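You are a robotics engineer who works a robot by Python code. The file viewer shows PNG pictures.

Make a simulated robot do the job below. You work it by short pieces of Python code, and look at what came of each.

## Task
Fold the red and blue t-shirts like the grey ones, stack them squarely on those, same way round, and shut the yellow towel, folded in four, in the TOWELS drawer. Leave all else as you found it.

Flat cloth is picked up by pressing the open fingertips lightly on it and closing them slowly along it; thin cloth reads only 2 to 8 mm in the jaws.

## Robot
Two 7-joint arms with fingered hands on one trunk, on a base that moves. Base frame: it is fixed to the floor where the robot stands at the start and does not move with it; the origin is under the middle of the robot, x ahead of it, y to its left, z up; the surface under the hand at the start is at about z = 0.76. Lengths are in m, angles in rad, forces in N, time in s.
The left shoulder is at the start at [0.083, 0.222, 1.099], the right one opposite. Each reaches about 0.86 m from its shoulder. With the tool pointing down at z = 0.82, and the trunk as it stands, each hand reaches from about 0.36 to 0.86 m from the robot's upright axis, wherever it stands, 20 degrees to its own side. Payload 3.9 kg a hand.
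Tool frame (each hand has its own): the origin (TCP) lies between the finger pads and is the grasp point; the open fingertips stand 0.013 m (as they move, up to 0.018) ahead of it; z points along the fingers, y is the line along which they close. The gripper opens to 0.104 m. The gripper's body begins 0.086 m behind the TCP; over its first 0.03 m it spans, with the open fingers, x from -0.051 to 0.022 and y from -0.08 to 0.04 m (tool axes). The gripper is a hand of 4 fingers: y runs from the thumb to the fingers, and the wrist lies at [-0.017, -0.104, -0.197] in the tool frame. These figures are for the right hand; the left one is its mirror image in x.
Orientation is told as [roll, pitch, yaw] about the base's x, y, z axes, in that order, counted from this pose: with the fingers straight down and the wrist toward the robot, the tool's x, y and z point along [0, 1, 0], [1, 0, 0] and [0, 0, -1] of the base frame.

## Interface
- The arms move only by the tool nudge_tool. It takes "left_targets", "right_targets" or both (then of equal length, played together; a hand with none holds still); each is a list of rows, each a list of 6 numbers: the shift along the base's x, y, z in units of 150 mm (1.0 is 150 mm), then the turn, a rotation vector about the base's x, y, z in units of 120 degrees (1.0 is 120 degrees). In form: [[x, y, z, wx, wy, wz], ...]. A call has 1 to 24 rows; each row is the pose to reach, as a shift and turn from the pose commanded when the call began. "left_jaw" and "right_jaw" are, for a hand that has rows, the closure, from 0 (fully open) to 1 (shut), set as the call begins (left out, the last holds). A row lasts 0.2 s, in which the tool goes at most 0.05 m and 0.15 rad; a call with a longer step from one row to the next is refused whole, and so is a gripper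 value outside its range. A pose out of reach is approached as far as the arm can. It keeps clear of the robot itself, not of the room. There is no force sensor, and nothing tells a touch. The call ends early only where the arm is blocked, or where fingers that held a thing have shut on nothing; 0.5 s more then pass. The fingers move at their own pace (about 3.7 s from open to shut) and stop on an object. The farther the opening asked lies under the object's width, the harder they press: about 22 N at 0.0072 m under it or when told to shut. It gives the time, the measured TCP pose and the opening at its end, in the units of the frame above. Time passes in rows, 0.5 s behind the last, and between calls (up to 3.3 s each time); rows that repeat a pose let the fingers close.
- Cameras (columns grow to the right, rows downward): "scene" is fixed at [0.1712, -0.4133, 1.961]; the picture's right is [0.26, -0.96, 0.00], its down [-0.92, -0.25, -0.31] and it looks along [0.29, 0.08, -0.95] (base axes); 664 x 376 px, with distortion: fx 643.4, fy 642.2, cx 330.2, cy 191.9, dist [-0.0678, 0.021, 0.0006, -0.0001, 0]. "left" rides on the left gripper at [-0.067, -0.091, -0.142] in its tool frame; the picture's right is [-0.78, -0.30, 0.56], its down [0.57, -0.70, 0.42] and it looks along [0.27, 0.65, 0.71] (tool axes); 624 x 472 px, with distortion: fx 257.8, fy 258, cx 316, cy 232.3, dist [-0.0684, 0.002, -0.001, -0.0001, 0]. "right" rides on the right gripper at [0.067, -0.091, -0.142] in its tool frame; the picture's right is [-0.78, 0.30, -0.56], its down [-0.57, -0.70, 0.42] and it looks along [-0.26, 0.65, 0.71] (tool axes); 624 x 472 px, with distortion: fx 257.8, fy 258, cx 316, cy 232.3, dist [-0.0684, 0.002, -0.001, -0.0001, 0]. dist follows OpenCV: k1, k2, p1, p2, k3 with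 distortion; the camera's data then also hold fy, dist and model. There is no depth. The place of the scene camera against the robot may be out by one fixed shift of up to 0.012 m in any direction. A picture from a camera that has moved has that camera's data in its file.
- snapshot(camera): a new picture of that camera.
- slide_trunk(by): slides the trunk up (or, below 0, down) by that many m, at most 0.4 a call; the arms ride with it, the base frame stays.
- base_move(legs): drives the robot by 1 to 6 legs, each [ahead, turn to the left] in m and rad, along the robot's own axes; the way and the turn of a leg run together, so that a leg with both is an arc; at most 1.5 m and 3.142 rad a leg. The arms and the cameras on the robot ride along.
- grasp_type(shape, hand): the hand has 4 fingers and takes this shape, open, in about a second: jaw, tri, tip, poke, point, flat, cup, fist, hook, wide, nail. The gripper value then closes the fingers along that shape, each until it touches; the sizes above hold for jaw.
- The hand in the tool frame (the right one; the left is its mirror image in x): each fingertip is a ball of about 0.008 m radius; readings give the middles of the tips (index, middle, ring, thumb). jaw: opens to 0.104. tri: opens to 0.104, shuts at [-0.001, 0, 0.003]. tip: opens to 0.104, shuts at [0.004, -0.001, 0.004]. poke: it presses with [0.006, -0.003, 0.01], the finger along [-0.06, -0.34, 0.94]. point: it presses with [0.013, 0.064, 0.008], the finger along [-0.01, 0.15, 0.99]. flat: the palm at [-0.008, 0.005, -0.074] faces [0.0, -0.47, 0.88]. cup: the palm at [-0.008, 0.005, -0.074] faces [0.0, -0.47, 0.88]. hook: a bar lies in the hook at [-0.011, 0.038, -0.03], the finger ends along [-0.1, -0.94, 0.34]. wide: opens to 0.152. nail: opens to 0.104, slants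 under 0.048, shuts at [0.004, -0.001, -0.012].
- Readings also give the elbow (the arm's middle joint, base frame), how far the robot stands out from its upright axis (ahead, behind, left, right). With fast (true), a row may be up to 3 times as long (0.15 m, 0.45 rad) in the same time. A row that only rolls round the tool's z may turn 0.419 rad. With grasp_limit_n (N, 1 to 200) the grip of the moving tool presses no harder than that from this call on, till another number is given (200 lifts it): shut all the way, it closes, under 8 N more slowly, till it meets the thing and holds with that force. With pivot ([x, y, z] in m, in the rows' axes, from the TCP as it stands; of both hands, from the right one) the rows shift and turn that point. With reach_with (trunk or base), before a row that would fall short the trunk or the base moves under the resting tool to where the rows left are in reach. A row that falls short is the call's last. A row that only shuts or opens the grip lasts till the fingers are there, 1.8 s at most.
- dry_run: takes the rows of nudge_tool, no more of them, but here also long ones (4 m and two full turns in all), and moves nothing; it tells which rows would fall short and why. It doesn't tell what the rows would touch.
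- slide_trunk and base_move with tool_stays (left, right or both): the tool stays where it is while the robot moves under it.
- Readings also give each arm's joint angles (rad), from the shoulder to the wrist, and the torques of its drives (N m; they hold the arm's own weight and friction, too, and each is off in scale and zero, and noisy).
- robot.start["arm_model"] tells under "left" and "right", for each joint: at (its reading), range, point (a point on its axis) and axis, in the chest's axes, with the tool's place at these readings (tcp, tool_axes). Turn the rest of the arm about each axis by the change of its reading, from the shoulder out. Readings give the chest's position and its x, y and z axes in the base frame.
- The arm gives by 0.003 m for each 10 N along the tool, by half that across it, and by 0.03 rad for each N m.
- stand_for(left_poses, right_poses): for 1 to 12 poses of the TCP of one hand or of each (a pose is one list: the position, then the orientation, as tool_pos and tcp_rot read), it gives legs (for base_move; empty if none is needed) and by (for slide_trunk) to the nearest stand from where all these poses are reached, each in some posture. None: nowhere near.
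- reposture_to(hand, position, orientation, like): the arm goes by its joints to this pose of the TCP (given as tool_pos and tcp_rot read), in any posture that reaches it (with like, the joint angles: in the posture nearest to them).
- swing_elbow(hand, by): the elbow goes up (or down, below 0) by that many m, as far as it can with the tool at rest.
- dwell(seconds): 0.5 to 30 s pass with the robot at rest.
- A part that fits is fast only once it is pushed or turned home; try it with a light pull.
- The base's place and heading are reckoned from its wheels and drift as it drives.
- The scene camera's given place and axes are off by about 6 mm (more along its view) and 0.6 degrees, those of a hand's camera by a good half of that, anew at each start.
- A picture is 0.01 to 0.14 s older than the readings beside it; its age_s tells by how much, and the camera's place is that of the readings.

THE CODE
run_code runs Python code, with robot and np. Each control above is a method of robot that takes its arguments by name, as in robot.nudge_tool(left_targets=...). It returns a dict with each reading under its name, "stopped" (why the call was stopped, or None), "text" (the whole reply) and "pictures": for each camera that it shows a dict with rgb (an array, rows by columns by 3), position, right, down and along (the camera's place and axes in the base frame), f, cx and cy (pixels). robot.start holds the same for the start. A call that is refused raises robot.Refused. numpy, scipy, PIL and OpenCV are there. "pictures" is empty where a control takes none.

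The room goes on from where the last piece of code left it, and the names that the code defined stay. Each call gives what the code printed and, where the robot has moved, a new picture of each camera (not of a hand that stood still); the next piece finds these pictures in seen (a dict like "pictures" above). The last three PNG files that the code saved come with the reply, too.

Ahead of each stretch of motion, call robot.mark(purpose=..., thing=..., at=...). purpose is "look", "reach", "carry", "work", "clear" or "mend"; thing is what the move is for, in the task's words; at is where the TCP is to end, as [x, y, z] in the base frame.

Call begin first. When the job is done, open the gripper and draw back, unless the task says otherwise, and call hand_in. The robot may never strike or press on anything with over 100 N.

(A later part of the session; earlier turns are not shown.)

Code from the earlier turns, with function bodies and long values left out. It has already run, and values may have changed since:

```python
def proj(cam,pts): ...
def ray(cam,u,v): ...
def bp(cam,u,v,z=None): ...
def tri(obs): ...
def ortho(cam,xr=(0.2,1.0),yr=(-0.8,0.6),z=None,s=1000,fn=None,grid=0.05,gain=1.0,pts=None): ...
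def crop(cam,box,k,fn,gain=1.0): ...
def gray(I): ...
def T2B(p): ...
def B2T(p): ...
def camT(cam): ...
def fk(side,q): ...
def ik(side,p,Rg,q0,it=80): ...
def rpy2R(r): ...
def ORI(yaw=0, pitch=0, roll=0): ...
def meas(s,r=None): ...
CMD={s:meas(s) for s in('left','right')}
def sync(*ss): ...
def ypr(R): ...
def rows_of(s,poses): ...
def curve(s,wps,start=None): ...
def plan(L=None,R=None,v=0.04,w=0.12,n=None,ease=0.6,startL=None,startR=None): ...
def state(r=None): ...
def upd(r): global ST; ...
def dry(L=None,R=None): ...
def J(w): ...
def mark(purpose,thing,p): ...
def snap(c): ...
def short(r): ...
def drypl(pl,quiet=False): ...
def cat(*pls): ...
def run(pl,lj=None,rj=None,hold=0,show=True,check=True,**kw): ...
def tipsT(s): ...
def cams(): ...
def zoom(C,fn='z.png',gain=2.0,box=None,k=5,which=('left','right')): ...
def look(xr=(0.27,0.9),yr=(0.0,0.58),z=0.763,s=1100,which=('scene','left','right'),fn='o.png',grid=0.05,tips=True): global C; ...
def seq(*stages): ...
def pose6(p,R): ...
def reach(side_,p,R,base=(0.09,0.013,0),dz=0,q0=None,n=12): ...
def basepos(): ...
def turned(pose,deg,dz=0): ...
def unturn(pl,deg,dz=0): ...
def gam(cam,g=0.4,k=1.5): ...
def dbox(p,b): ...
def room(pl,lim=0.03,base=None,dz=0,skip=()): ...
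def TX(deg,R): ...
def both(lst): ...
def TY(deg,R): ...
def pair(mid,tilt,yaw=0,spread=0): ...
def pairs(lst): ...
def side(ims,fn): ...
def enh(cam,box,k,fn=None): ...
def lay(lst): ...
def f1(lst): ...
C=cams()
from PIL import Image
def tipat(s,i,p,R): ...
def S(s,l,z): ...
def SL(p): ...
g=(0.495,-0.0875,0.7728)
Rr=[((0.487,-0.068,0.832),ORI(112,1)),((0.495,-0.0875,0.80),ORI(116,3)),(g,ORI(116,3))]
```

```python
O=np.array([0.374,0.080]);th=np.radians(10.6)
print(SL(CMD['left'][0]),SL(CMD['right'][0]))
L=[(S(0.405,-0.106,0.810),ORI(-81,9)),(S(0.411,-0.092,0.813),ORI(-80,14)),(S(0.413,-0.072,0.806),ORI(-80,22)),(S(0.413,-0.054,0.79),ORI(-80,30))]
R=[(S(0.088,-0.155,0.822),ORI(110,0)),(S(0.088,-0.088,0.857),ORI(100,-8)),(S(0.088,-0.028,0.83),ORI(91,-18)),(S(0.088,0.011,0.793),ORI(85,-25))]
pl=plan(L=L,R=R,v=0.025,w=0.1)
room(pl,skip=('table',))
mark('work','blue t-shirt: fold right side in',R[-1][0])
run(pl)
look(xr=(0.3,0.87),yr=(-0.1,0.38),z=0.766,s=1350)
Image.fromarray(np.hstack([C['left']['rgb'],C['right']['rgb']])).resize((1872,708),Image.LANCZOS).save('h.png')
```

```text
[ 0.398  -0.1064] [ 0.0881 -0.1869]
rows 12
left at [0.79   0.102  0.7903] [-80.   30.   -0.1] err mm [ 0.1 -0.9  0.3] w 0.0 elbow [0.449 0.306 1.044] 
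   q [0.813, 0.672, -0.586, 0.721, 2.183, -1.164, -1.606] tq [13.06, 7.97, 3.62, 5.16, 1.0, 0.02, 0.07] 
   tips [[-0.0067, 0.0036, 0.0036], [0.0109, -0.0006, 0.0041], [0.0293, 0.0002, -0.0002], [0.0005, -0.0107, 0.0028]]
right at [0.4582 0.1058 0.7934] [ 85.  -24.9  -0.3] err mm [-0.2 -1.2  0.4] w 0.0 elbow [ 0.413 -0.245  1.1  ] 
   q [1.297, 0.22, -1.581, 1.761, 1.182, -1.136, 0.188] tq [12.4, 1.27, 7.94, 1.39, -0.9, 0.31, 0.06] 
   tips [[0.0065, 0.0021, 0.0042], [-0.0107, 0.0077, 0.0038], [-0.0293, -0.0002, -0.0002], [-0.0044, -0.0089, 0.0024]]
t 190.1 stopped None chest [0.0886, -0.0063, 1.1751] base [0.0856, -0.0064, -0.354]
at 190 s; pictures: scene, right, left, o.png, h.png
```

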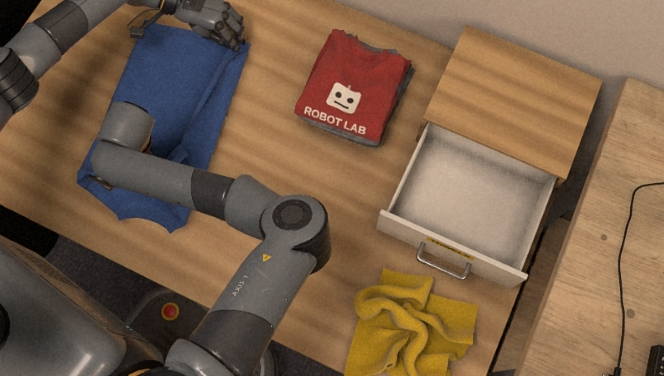

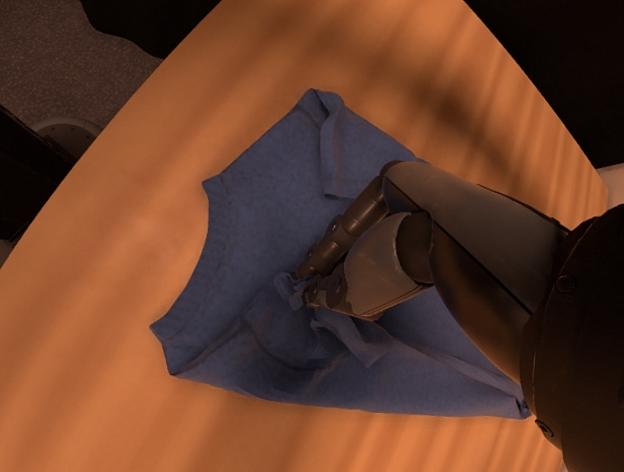

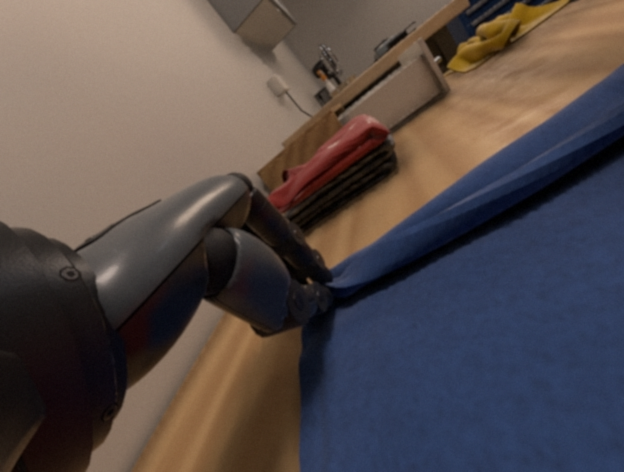

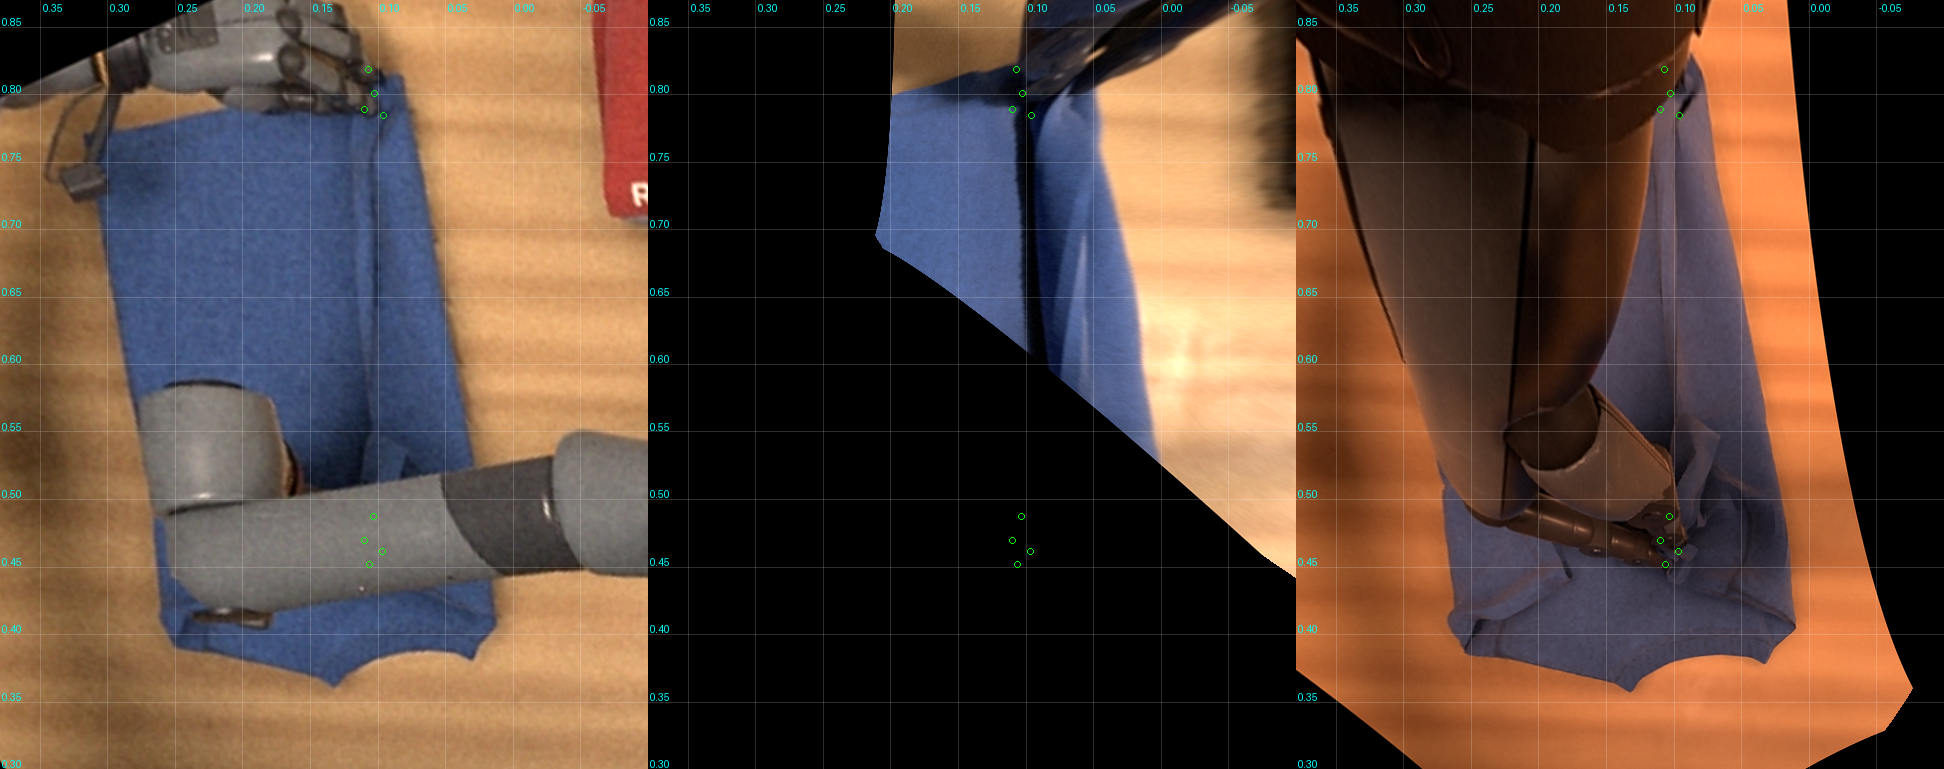

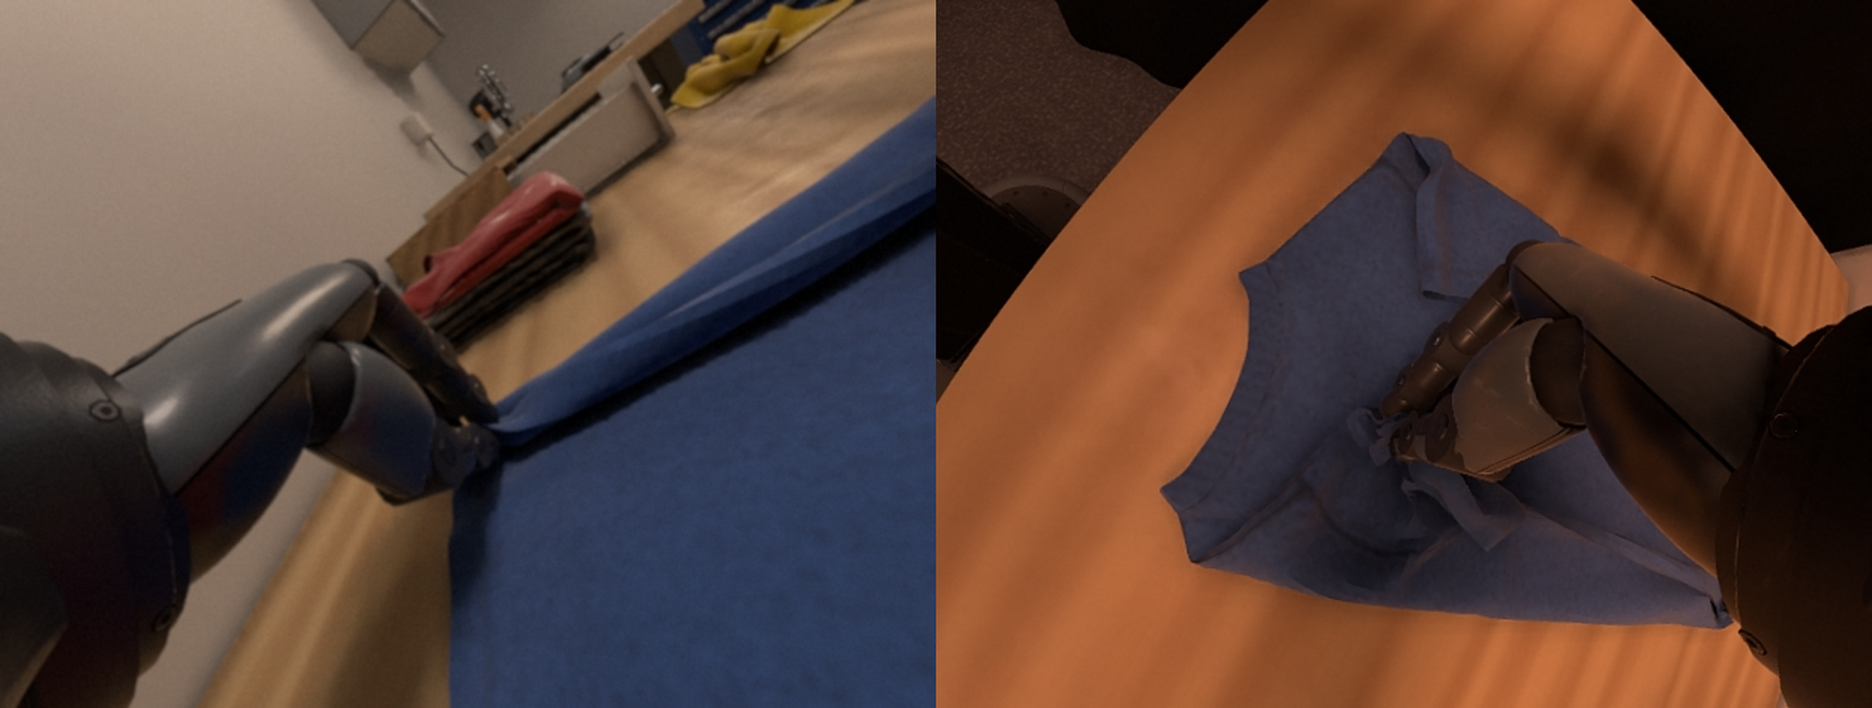

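```python
st1=dict(L=[(S(0.413,-0.060,0.787),ORI(-80,30))],R=[(S(0.088,0.004,0.789),ORI(85,-25))],n=3)
st2=dict(L=[(S(0.413,-0.035,0.788),ORI(-80,24)),(S(0.413,-0.005,0.793),ORI(-80,16))],R=[(S(0.088,0.03,0.791),ORI(87,-20)),(S(0.088,0.06,0.80),ORI(90,-14))],v=0.018)
st3=dict(L=[(S(0.415,0.06,0.825),ORI(-80,10)),(S(0.418,0.125,0.83),ORI(-80,3))],R=[(S(0.08,0.095,0.83),ORI(96,-8)),(S(0.07,0.135,0.835),ORI(100,-3))],v=0.035)
pl=seq(st1,st2,st3)
room(pl,skip=('table',))
mark('reach','blue t-shirt left edge',st3['R'][-1][0])
run(pl,lj=J(0.032),rj=J(0.034))
look(xr=(0.3,0.87),yr=(-0.1,0.38),z=0.766,s=1350)
Image.fromarray(np.hstack([C['left']['rgb'],C['right']['rgb']])).resize((1872,708),Image.LANCZOS).save('h.png')
```

```text
rows 12
left at [0.7619 0.2786 0.8302] [-80.    2.9   0. ] err mm [ 0.1 -1.1  0.2] w 0.0315 elbow [0.418 0.404 1.11 ] 
   q [0.798, 1.108, -0.801, 1.093, 2.032, -1.199, -1.316] tq [11.63, 10.49, 6.24, 1.62, 0.16, 0.08, 0.09] 
   tips [[-0.0084, 0.0237, 0.0039], [0.0107, 0.0234, 0.0037], [0.0322, 0.0242, 0.0002], [-0.0002, -0.0254, 0.0028]]
right at [0.4181 0.2243 0.8345] [99.9 -3.   0. ] err mm [ 0.2 -1.3 -0.5] w 0.0339 elbow [ 0.408 -0.213  1.082] 
   q [1.25, 0.098, -1.489, 1.726, 1.213, -0.881, -0.051] tq [10.88, 0.03, 8.3, 2.52, -0.96, 0.73, 0.19] 
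   tips [[0.0094, 0.0261, 0.004], [-0.011, 0.0248, 0.0039], [-0.0322, 0.0251, 0.0], [-0.0001, -0.0257, 0.0031]]
t 193.1 stopped None chest [0.0889, -0.0066, 1.1759] base [0.0857, -0.0064, -0.354]
at 193 s; pictures: scene, right, left, o.png, h.png
```

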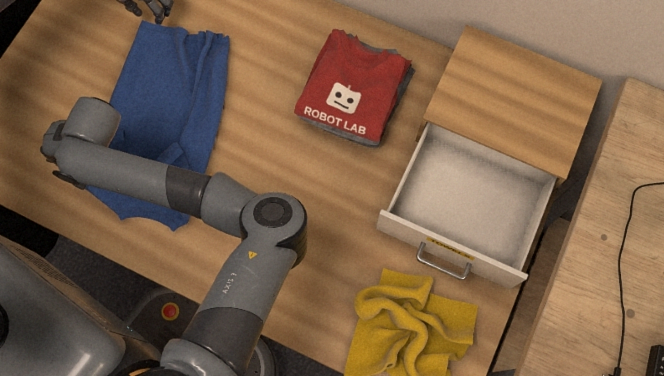

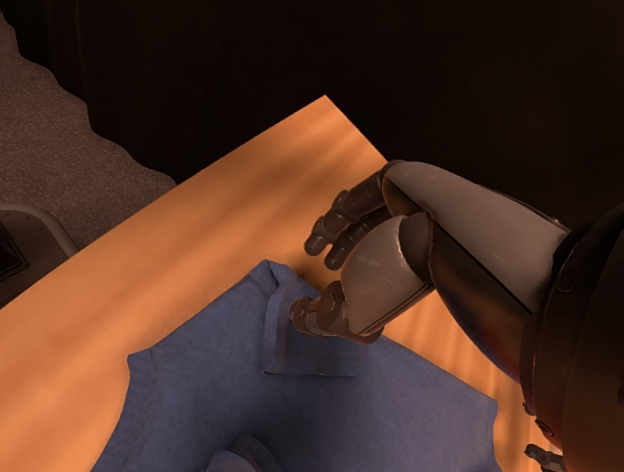

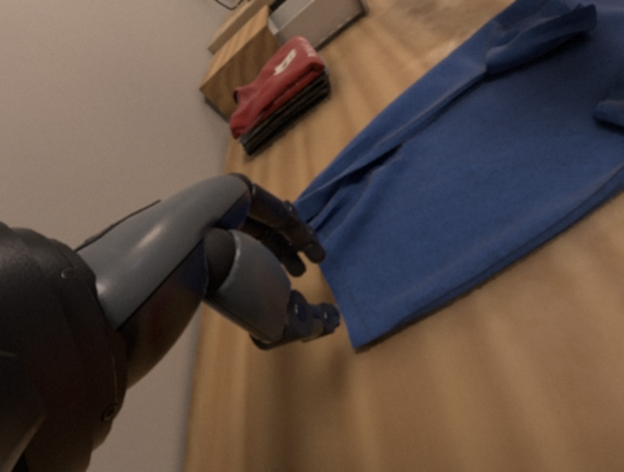

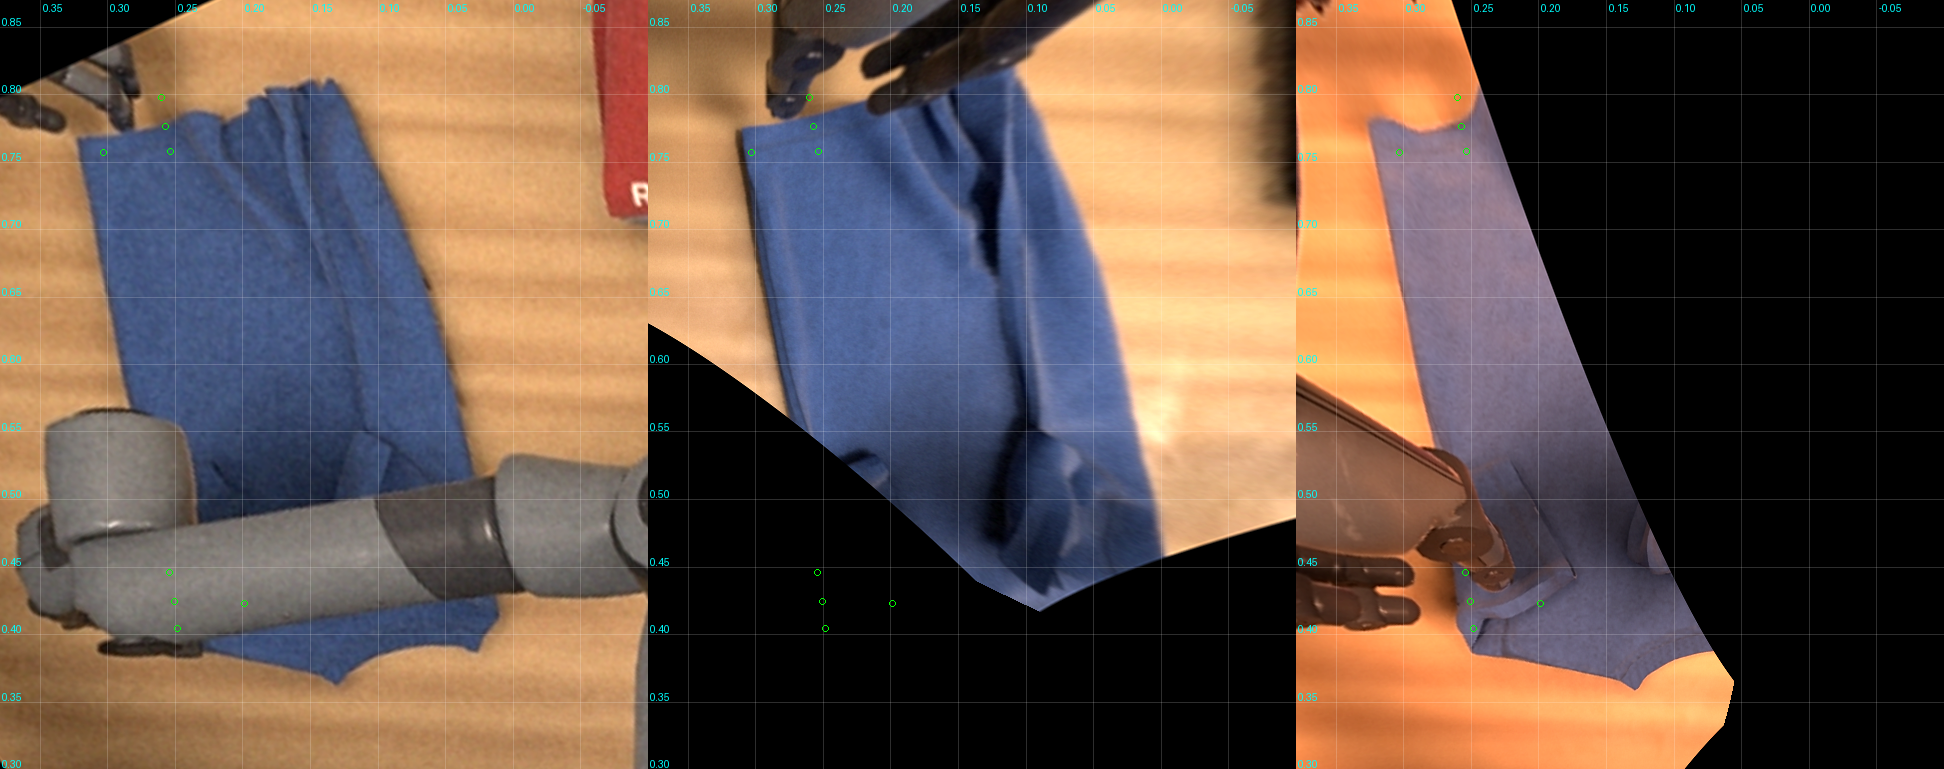

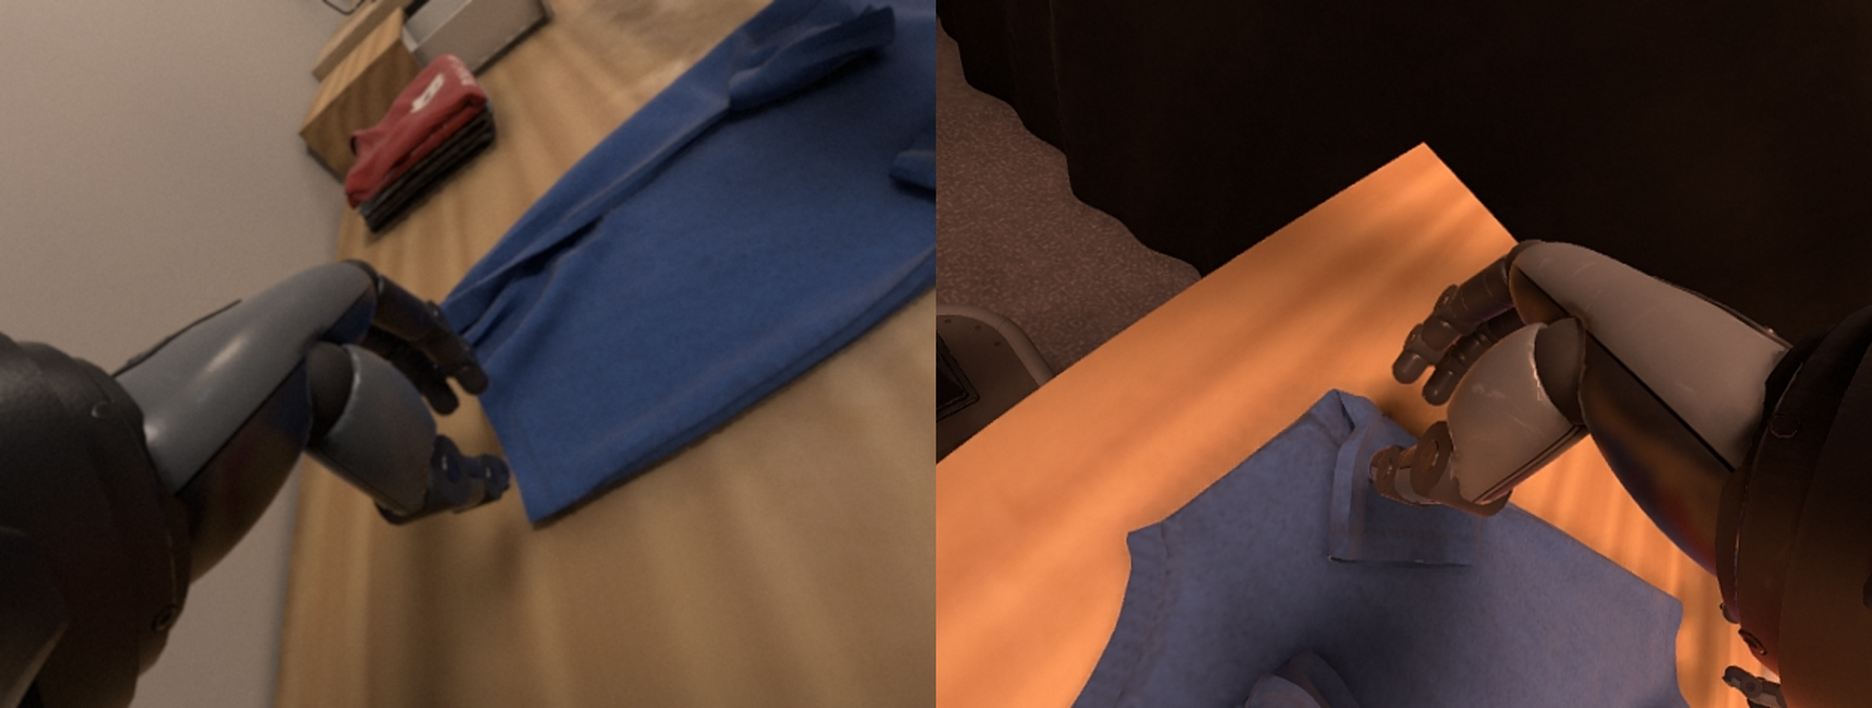

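```python
enh(C['left'],(440,0,624,140),7,'z1.png')
enh(C['left'],(270,90,470,290),6,'z2.png')
enh(C['scene'],(110,10,260,200),6,'z3.png')
```

```text
at 193 s; pictures: z1.png, z2.png, z3.png
```

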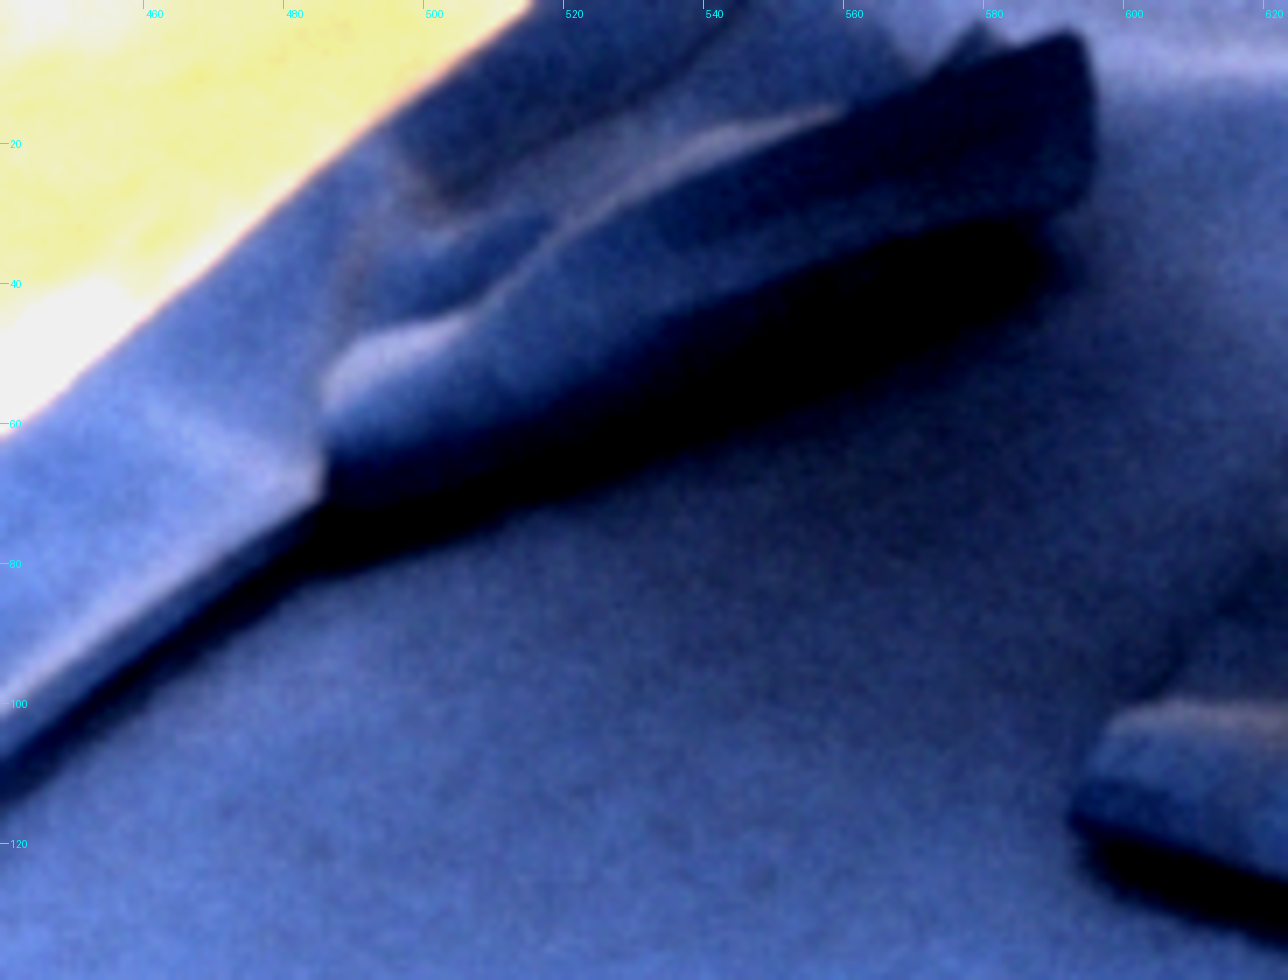

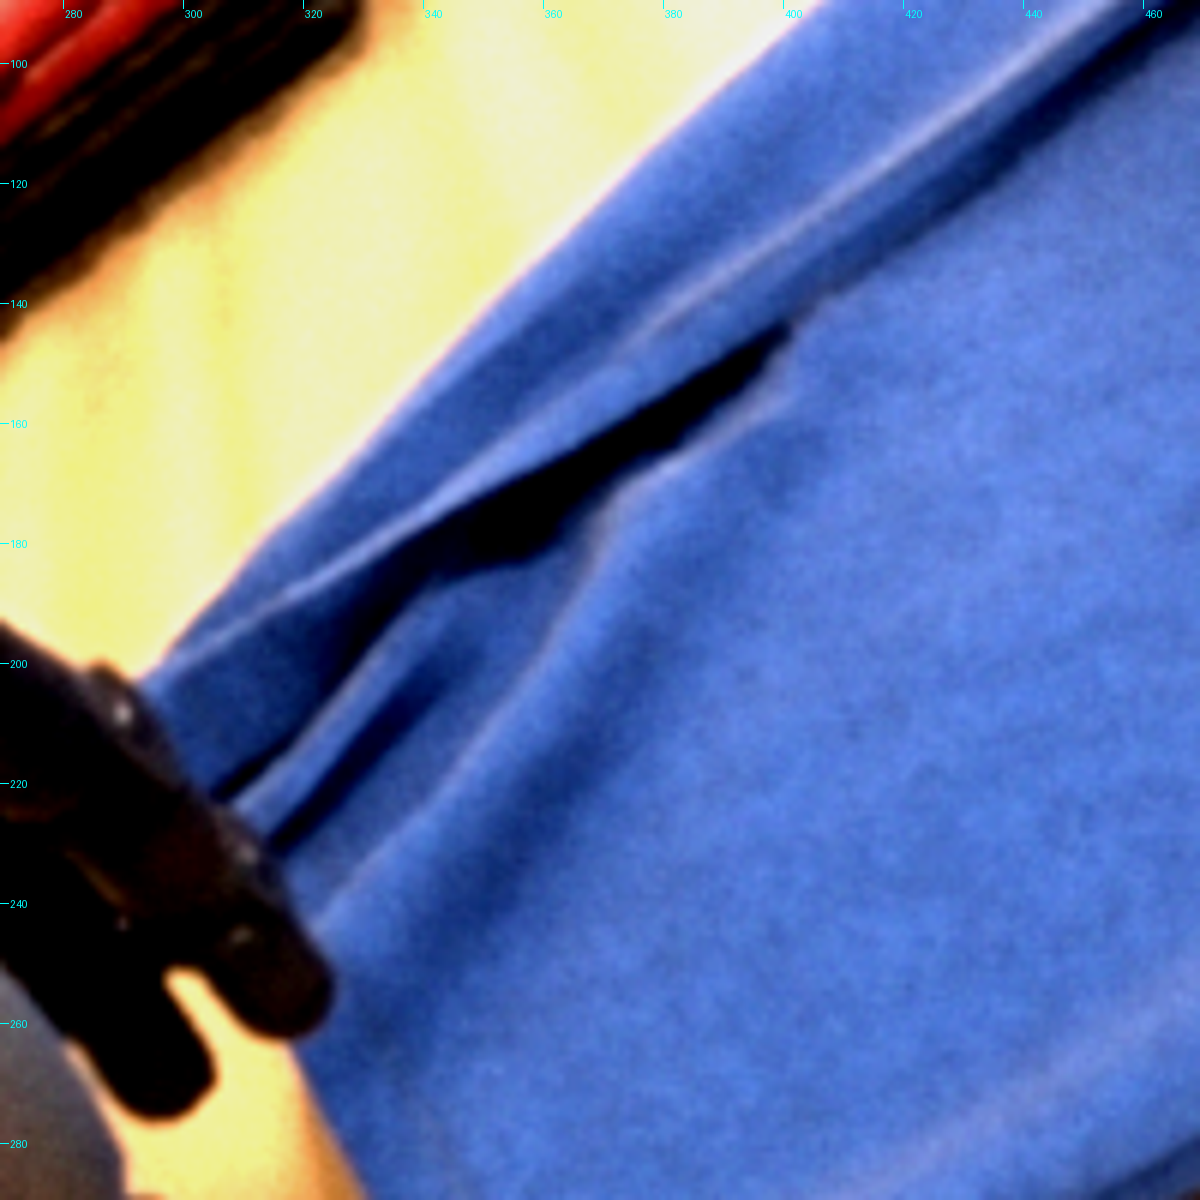

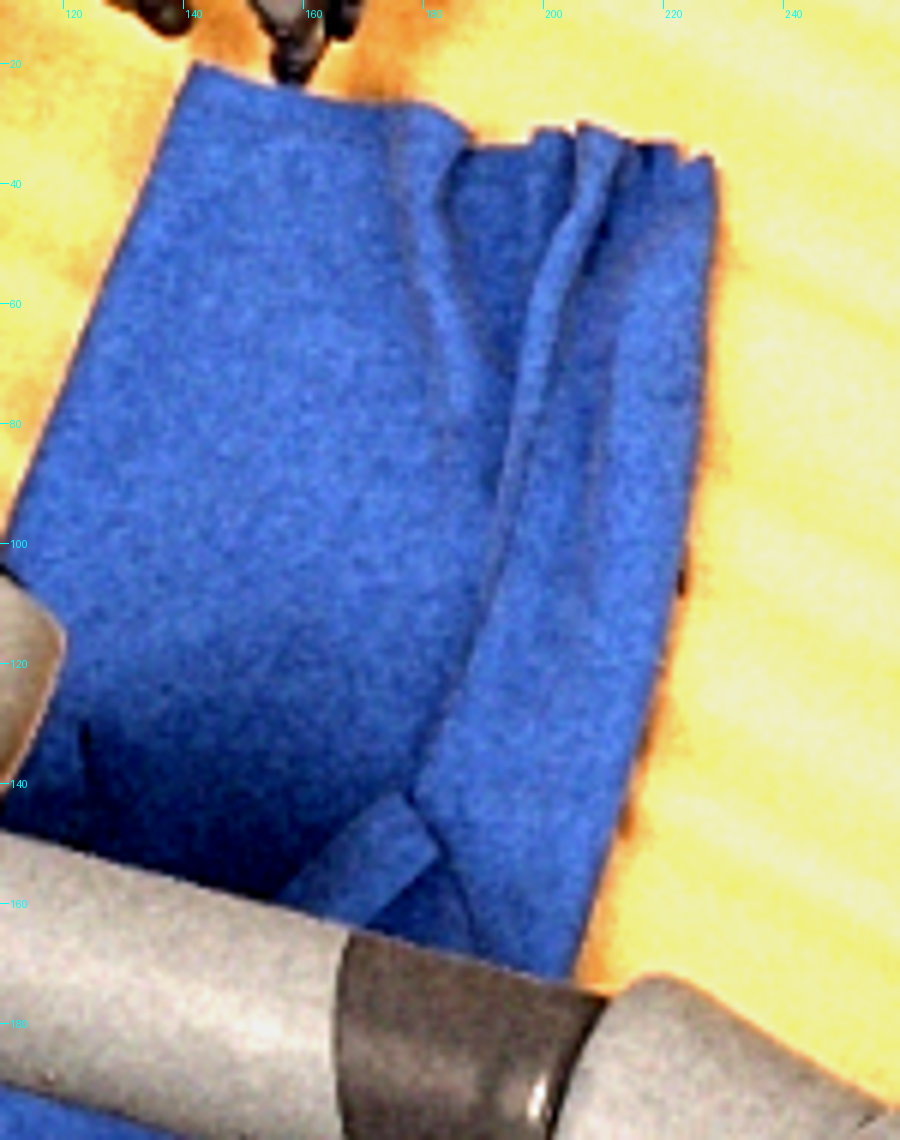

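```python
Rq=ORI(-80,-13)
A=[tipat('left',0,(0.778,0.175,0.815),ORI(-80,-8)),tipat('left',0,(0.781,0.146,0.795),Rq),tipat('left',0,(0.781,0.143,0.7735),Rq)]
B=[tipat('left',0,(0.790,0.088,0.7735),Rq)]
Cc=[tipat('left',0,(0.789,0.090,0.80),Rq),((0.772,0.19,0.825),ORI(-80,-5)),(S(0.412,0.135,0.815),ORI(-80,3))]
pl=seq(dict(L=A,v=0.028),dict(L=B,n=5),dict(L=Cc,v=0.035))
room(pl,skip=('table',))
mark('mend','blue t-shirt hem',B[-1][0])
run(pl)
look(xr=(0.3,0.87),yr=(-0.1,0.38),z=0.766,s=1350)
enh(C['left'],(240,0,624,380),3,'z1.png')
```

```text
rows 18
left at [0.7538 0.2872 0.8145] [-80.1   3.   -0. ] err mm [-0.3 -1.2 -0.5] w 0.033 elbow [0.411 0.406 1.101] 
   q [0.752, 1.107, -0.773, 1.096, 2.025, -1.194, -1.344] tq [11.15, 11.68, 5.98, 2.23, 0.2, 0.19, 0.06] 
   tips [[-0.0084, 0.0237, 0.0039], [0.0107, 0.0234, 0.0037], [0.0322, 0.0242, 0.0002], [-0.0002, -0.0254, 0.0028]]
right at [0.4182 0.2245 0.8347] [99.8 -3.  -0. ] err mm [ 0.2 -1.1 -0.3] w 0.0339 elbow [ 0.408 -0.213  1.082] 
   q [1.251, 0.098, -1.487, 1.73, 1.213, -0.883, -0.047] tq [11.18, -0.71, 8.61, 2.31, -0.83, 0.6, 0.1] 
   tips [[0.0094, 0.0261, 0.004], [-0.011, 0.0248, 0.0039], [-0.0322, 0.0251, 0.0], [-0.0001, -0.0257, 0.0031]]
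t 197.1 stopped None chest [0.0888, -0.0065, 1.1745] base [0.0856, -0.0064, -0.354]
at 197 s; pictures: scene, left, o.png, z1.png
```

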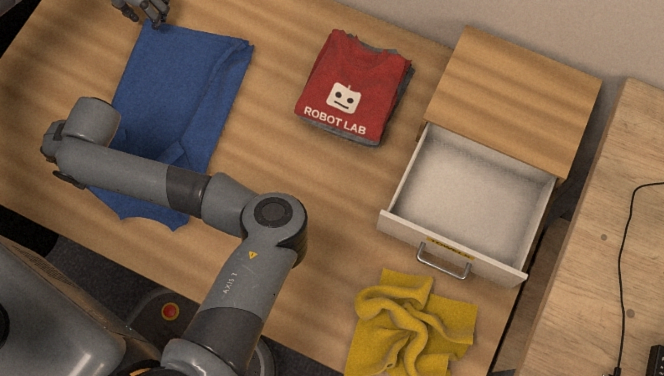

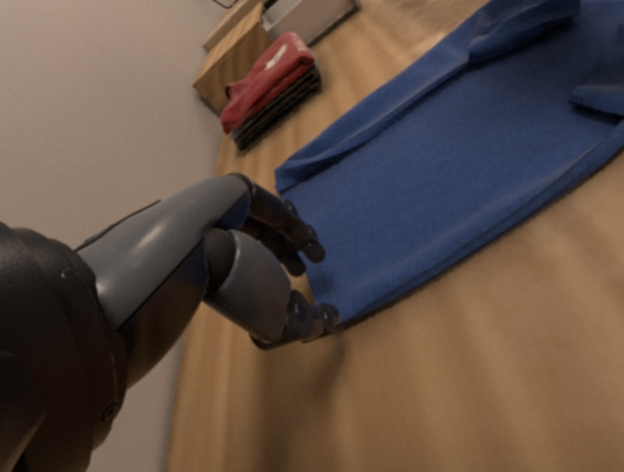

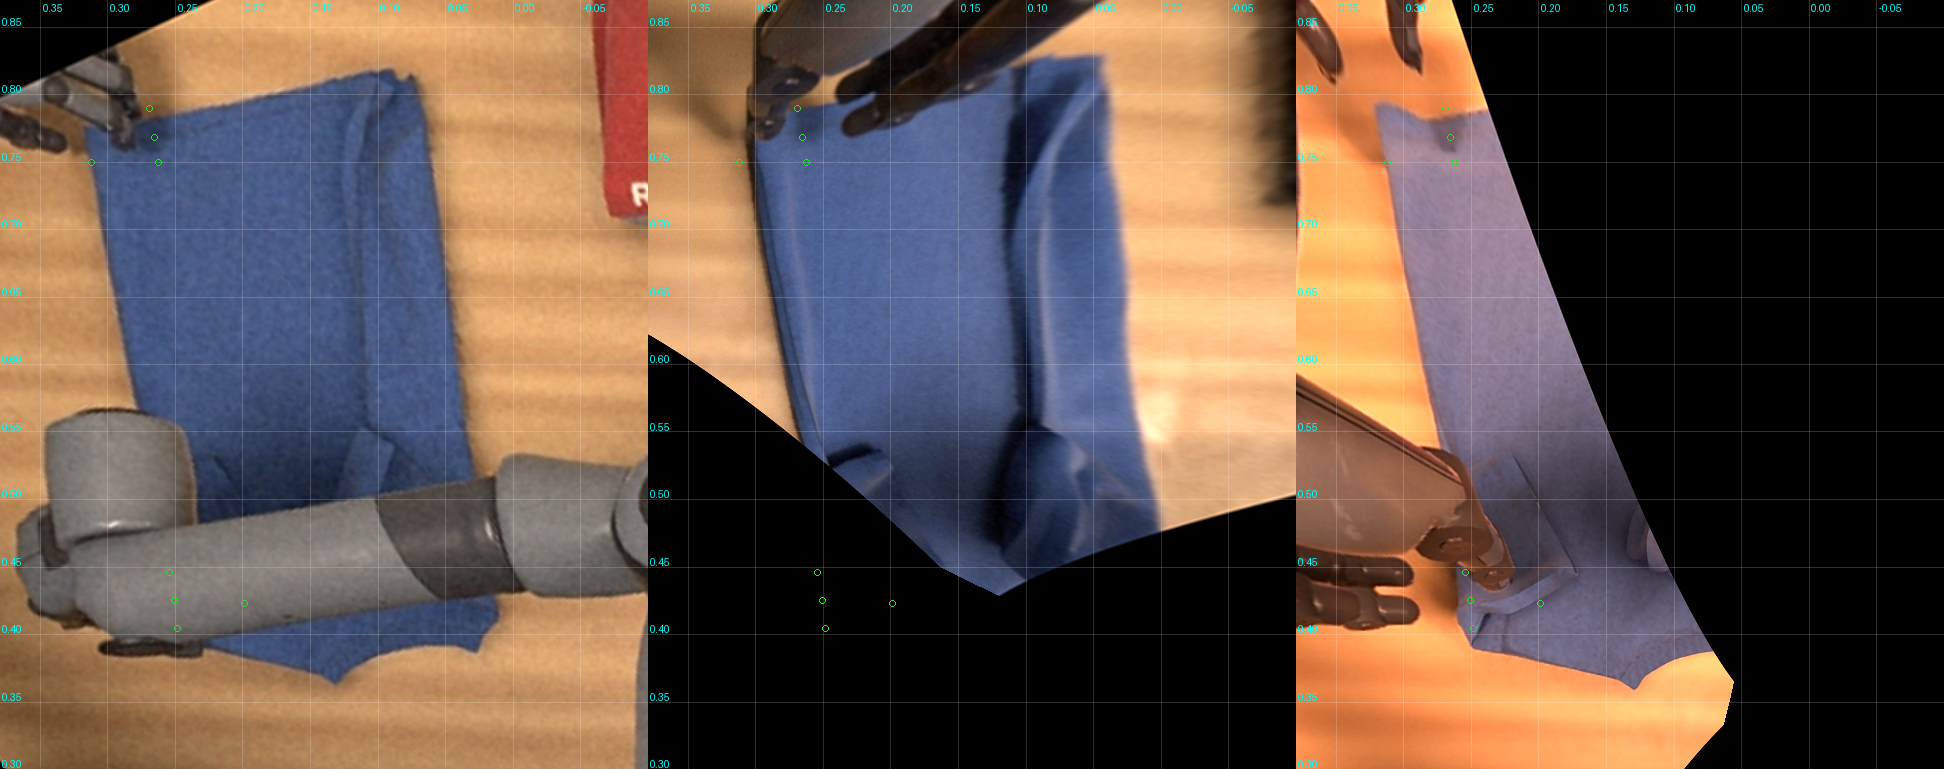

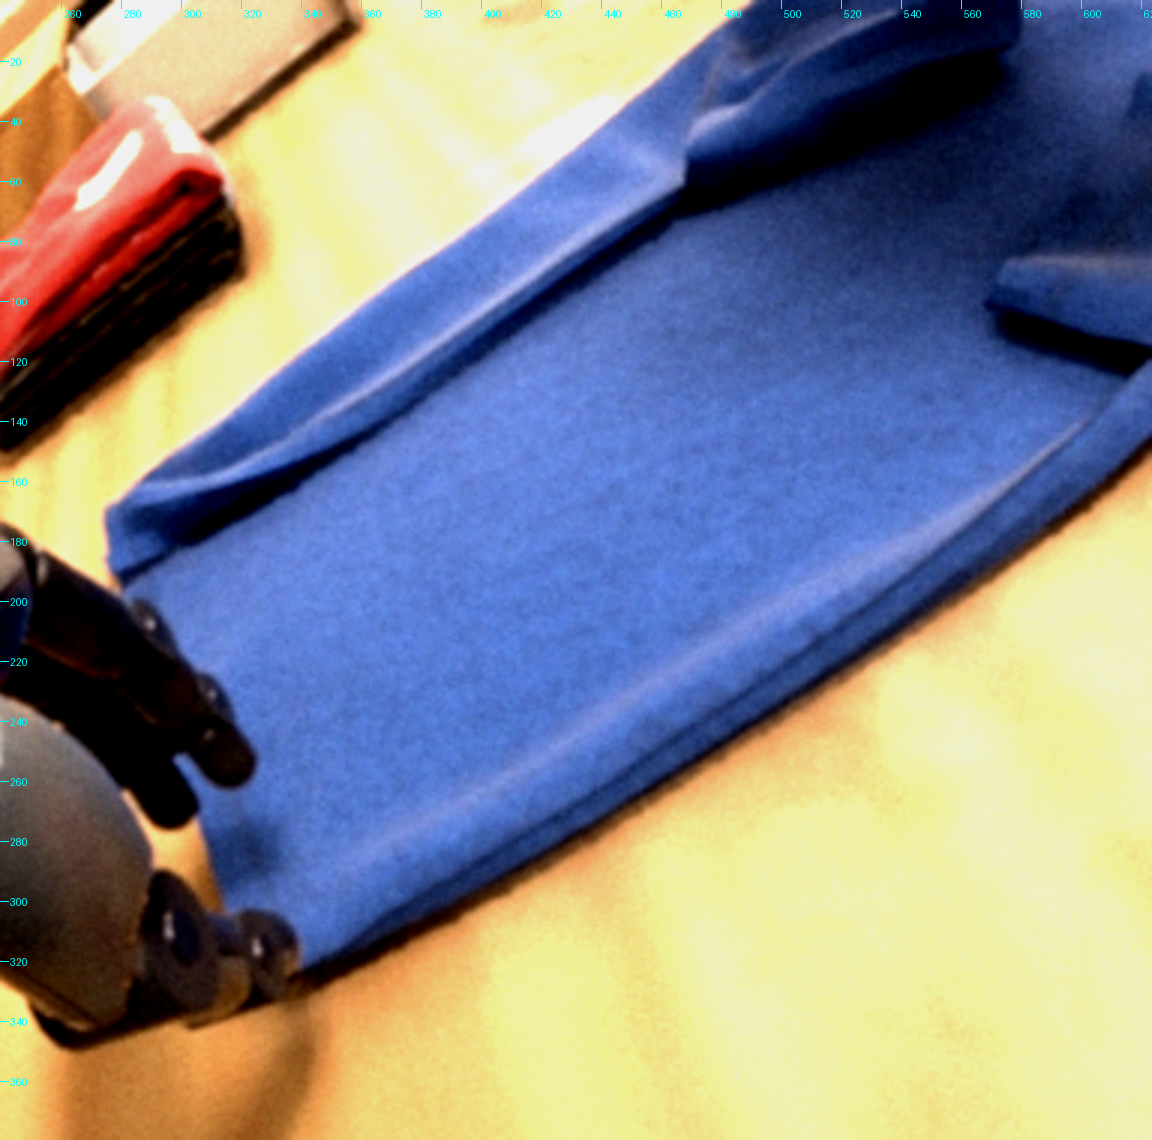

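```python
gl=np.array((0.763,0.2845,0.776));gr=np.array(S(0.074,0.151,0.7738))
pl=plan(L=[(gl+[0,0,0.02],ORI(-80,3)),(gl,ORI(-80,3))],R=[(gr+[0,0,0.028],ORI(100,-4)),(gr,ORI(100,-5))],n=5)
mark('reach','blue t-shirt left edge',gr)
run(pl,show=False)
n_=np.array([-np.sin(th),np.cos(th),0])
run(plan(L=[(gl-0.005*n_,ORI(-80,3))],R=[(gr-0.006*n_,ORI(100,-4))],n=5),lj=1,rj=1,hold=1)
look(xr=(0.3,0.87),yr=(-0.1,0.38),z=0.766,s=1350)
zoom(C)
```

```text
rows 6
left at [0.7647 0.2773 0.78  ] [-80.1   2.9   0.2] err mm [ 0.8 -2.3  4. ] w 0.0 elbow [0.429 0.378 1.086] 
   q [0.799, 0.986, -0.819, 0.92, 2.011, -1.183, -1.428] tq [9.88, 10.49, 3.78, 1.41, -0.5, 0.15, -0.01] 
   tips [[-0.0068, 0.0062, 0.0049], [0.0113, 0.0039, 0.0052], [0.0298, 0.0048, -0.0001], [0.0005, -0.0129, 0.0049]]
right at [0.4194 0.235  0.775 ] [99.9 -3.9  0. ] err mm [-0.7 -1.1  1.2] w 0.0 elbow [ 0.395 -0.19   1.058] 
   q [1.185, 0.002, -1.576, 1.56, 1.182, -0.808, -0.11] tq [9.98, -1.44, 6.34, 1.75, -0.66, 0.37, 0.09] 
   tips [[0.007, 0.0041, 0.0038], [-0.0105, 0.0028, 0.0051], [-0.0302, 0.0083, -0.0003], [-0.0005, -0.0149, 0.0032]]
t 200.0 stopped None chest [0.0875, -0.0069, 1.1751] base [0.0857, -0.0064, -0.356]
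at 200 s; pictures: scene, right, left, o.png, z.png
```

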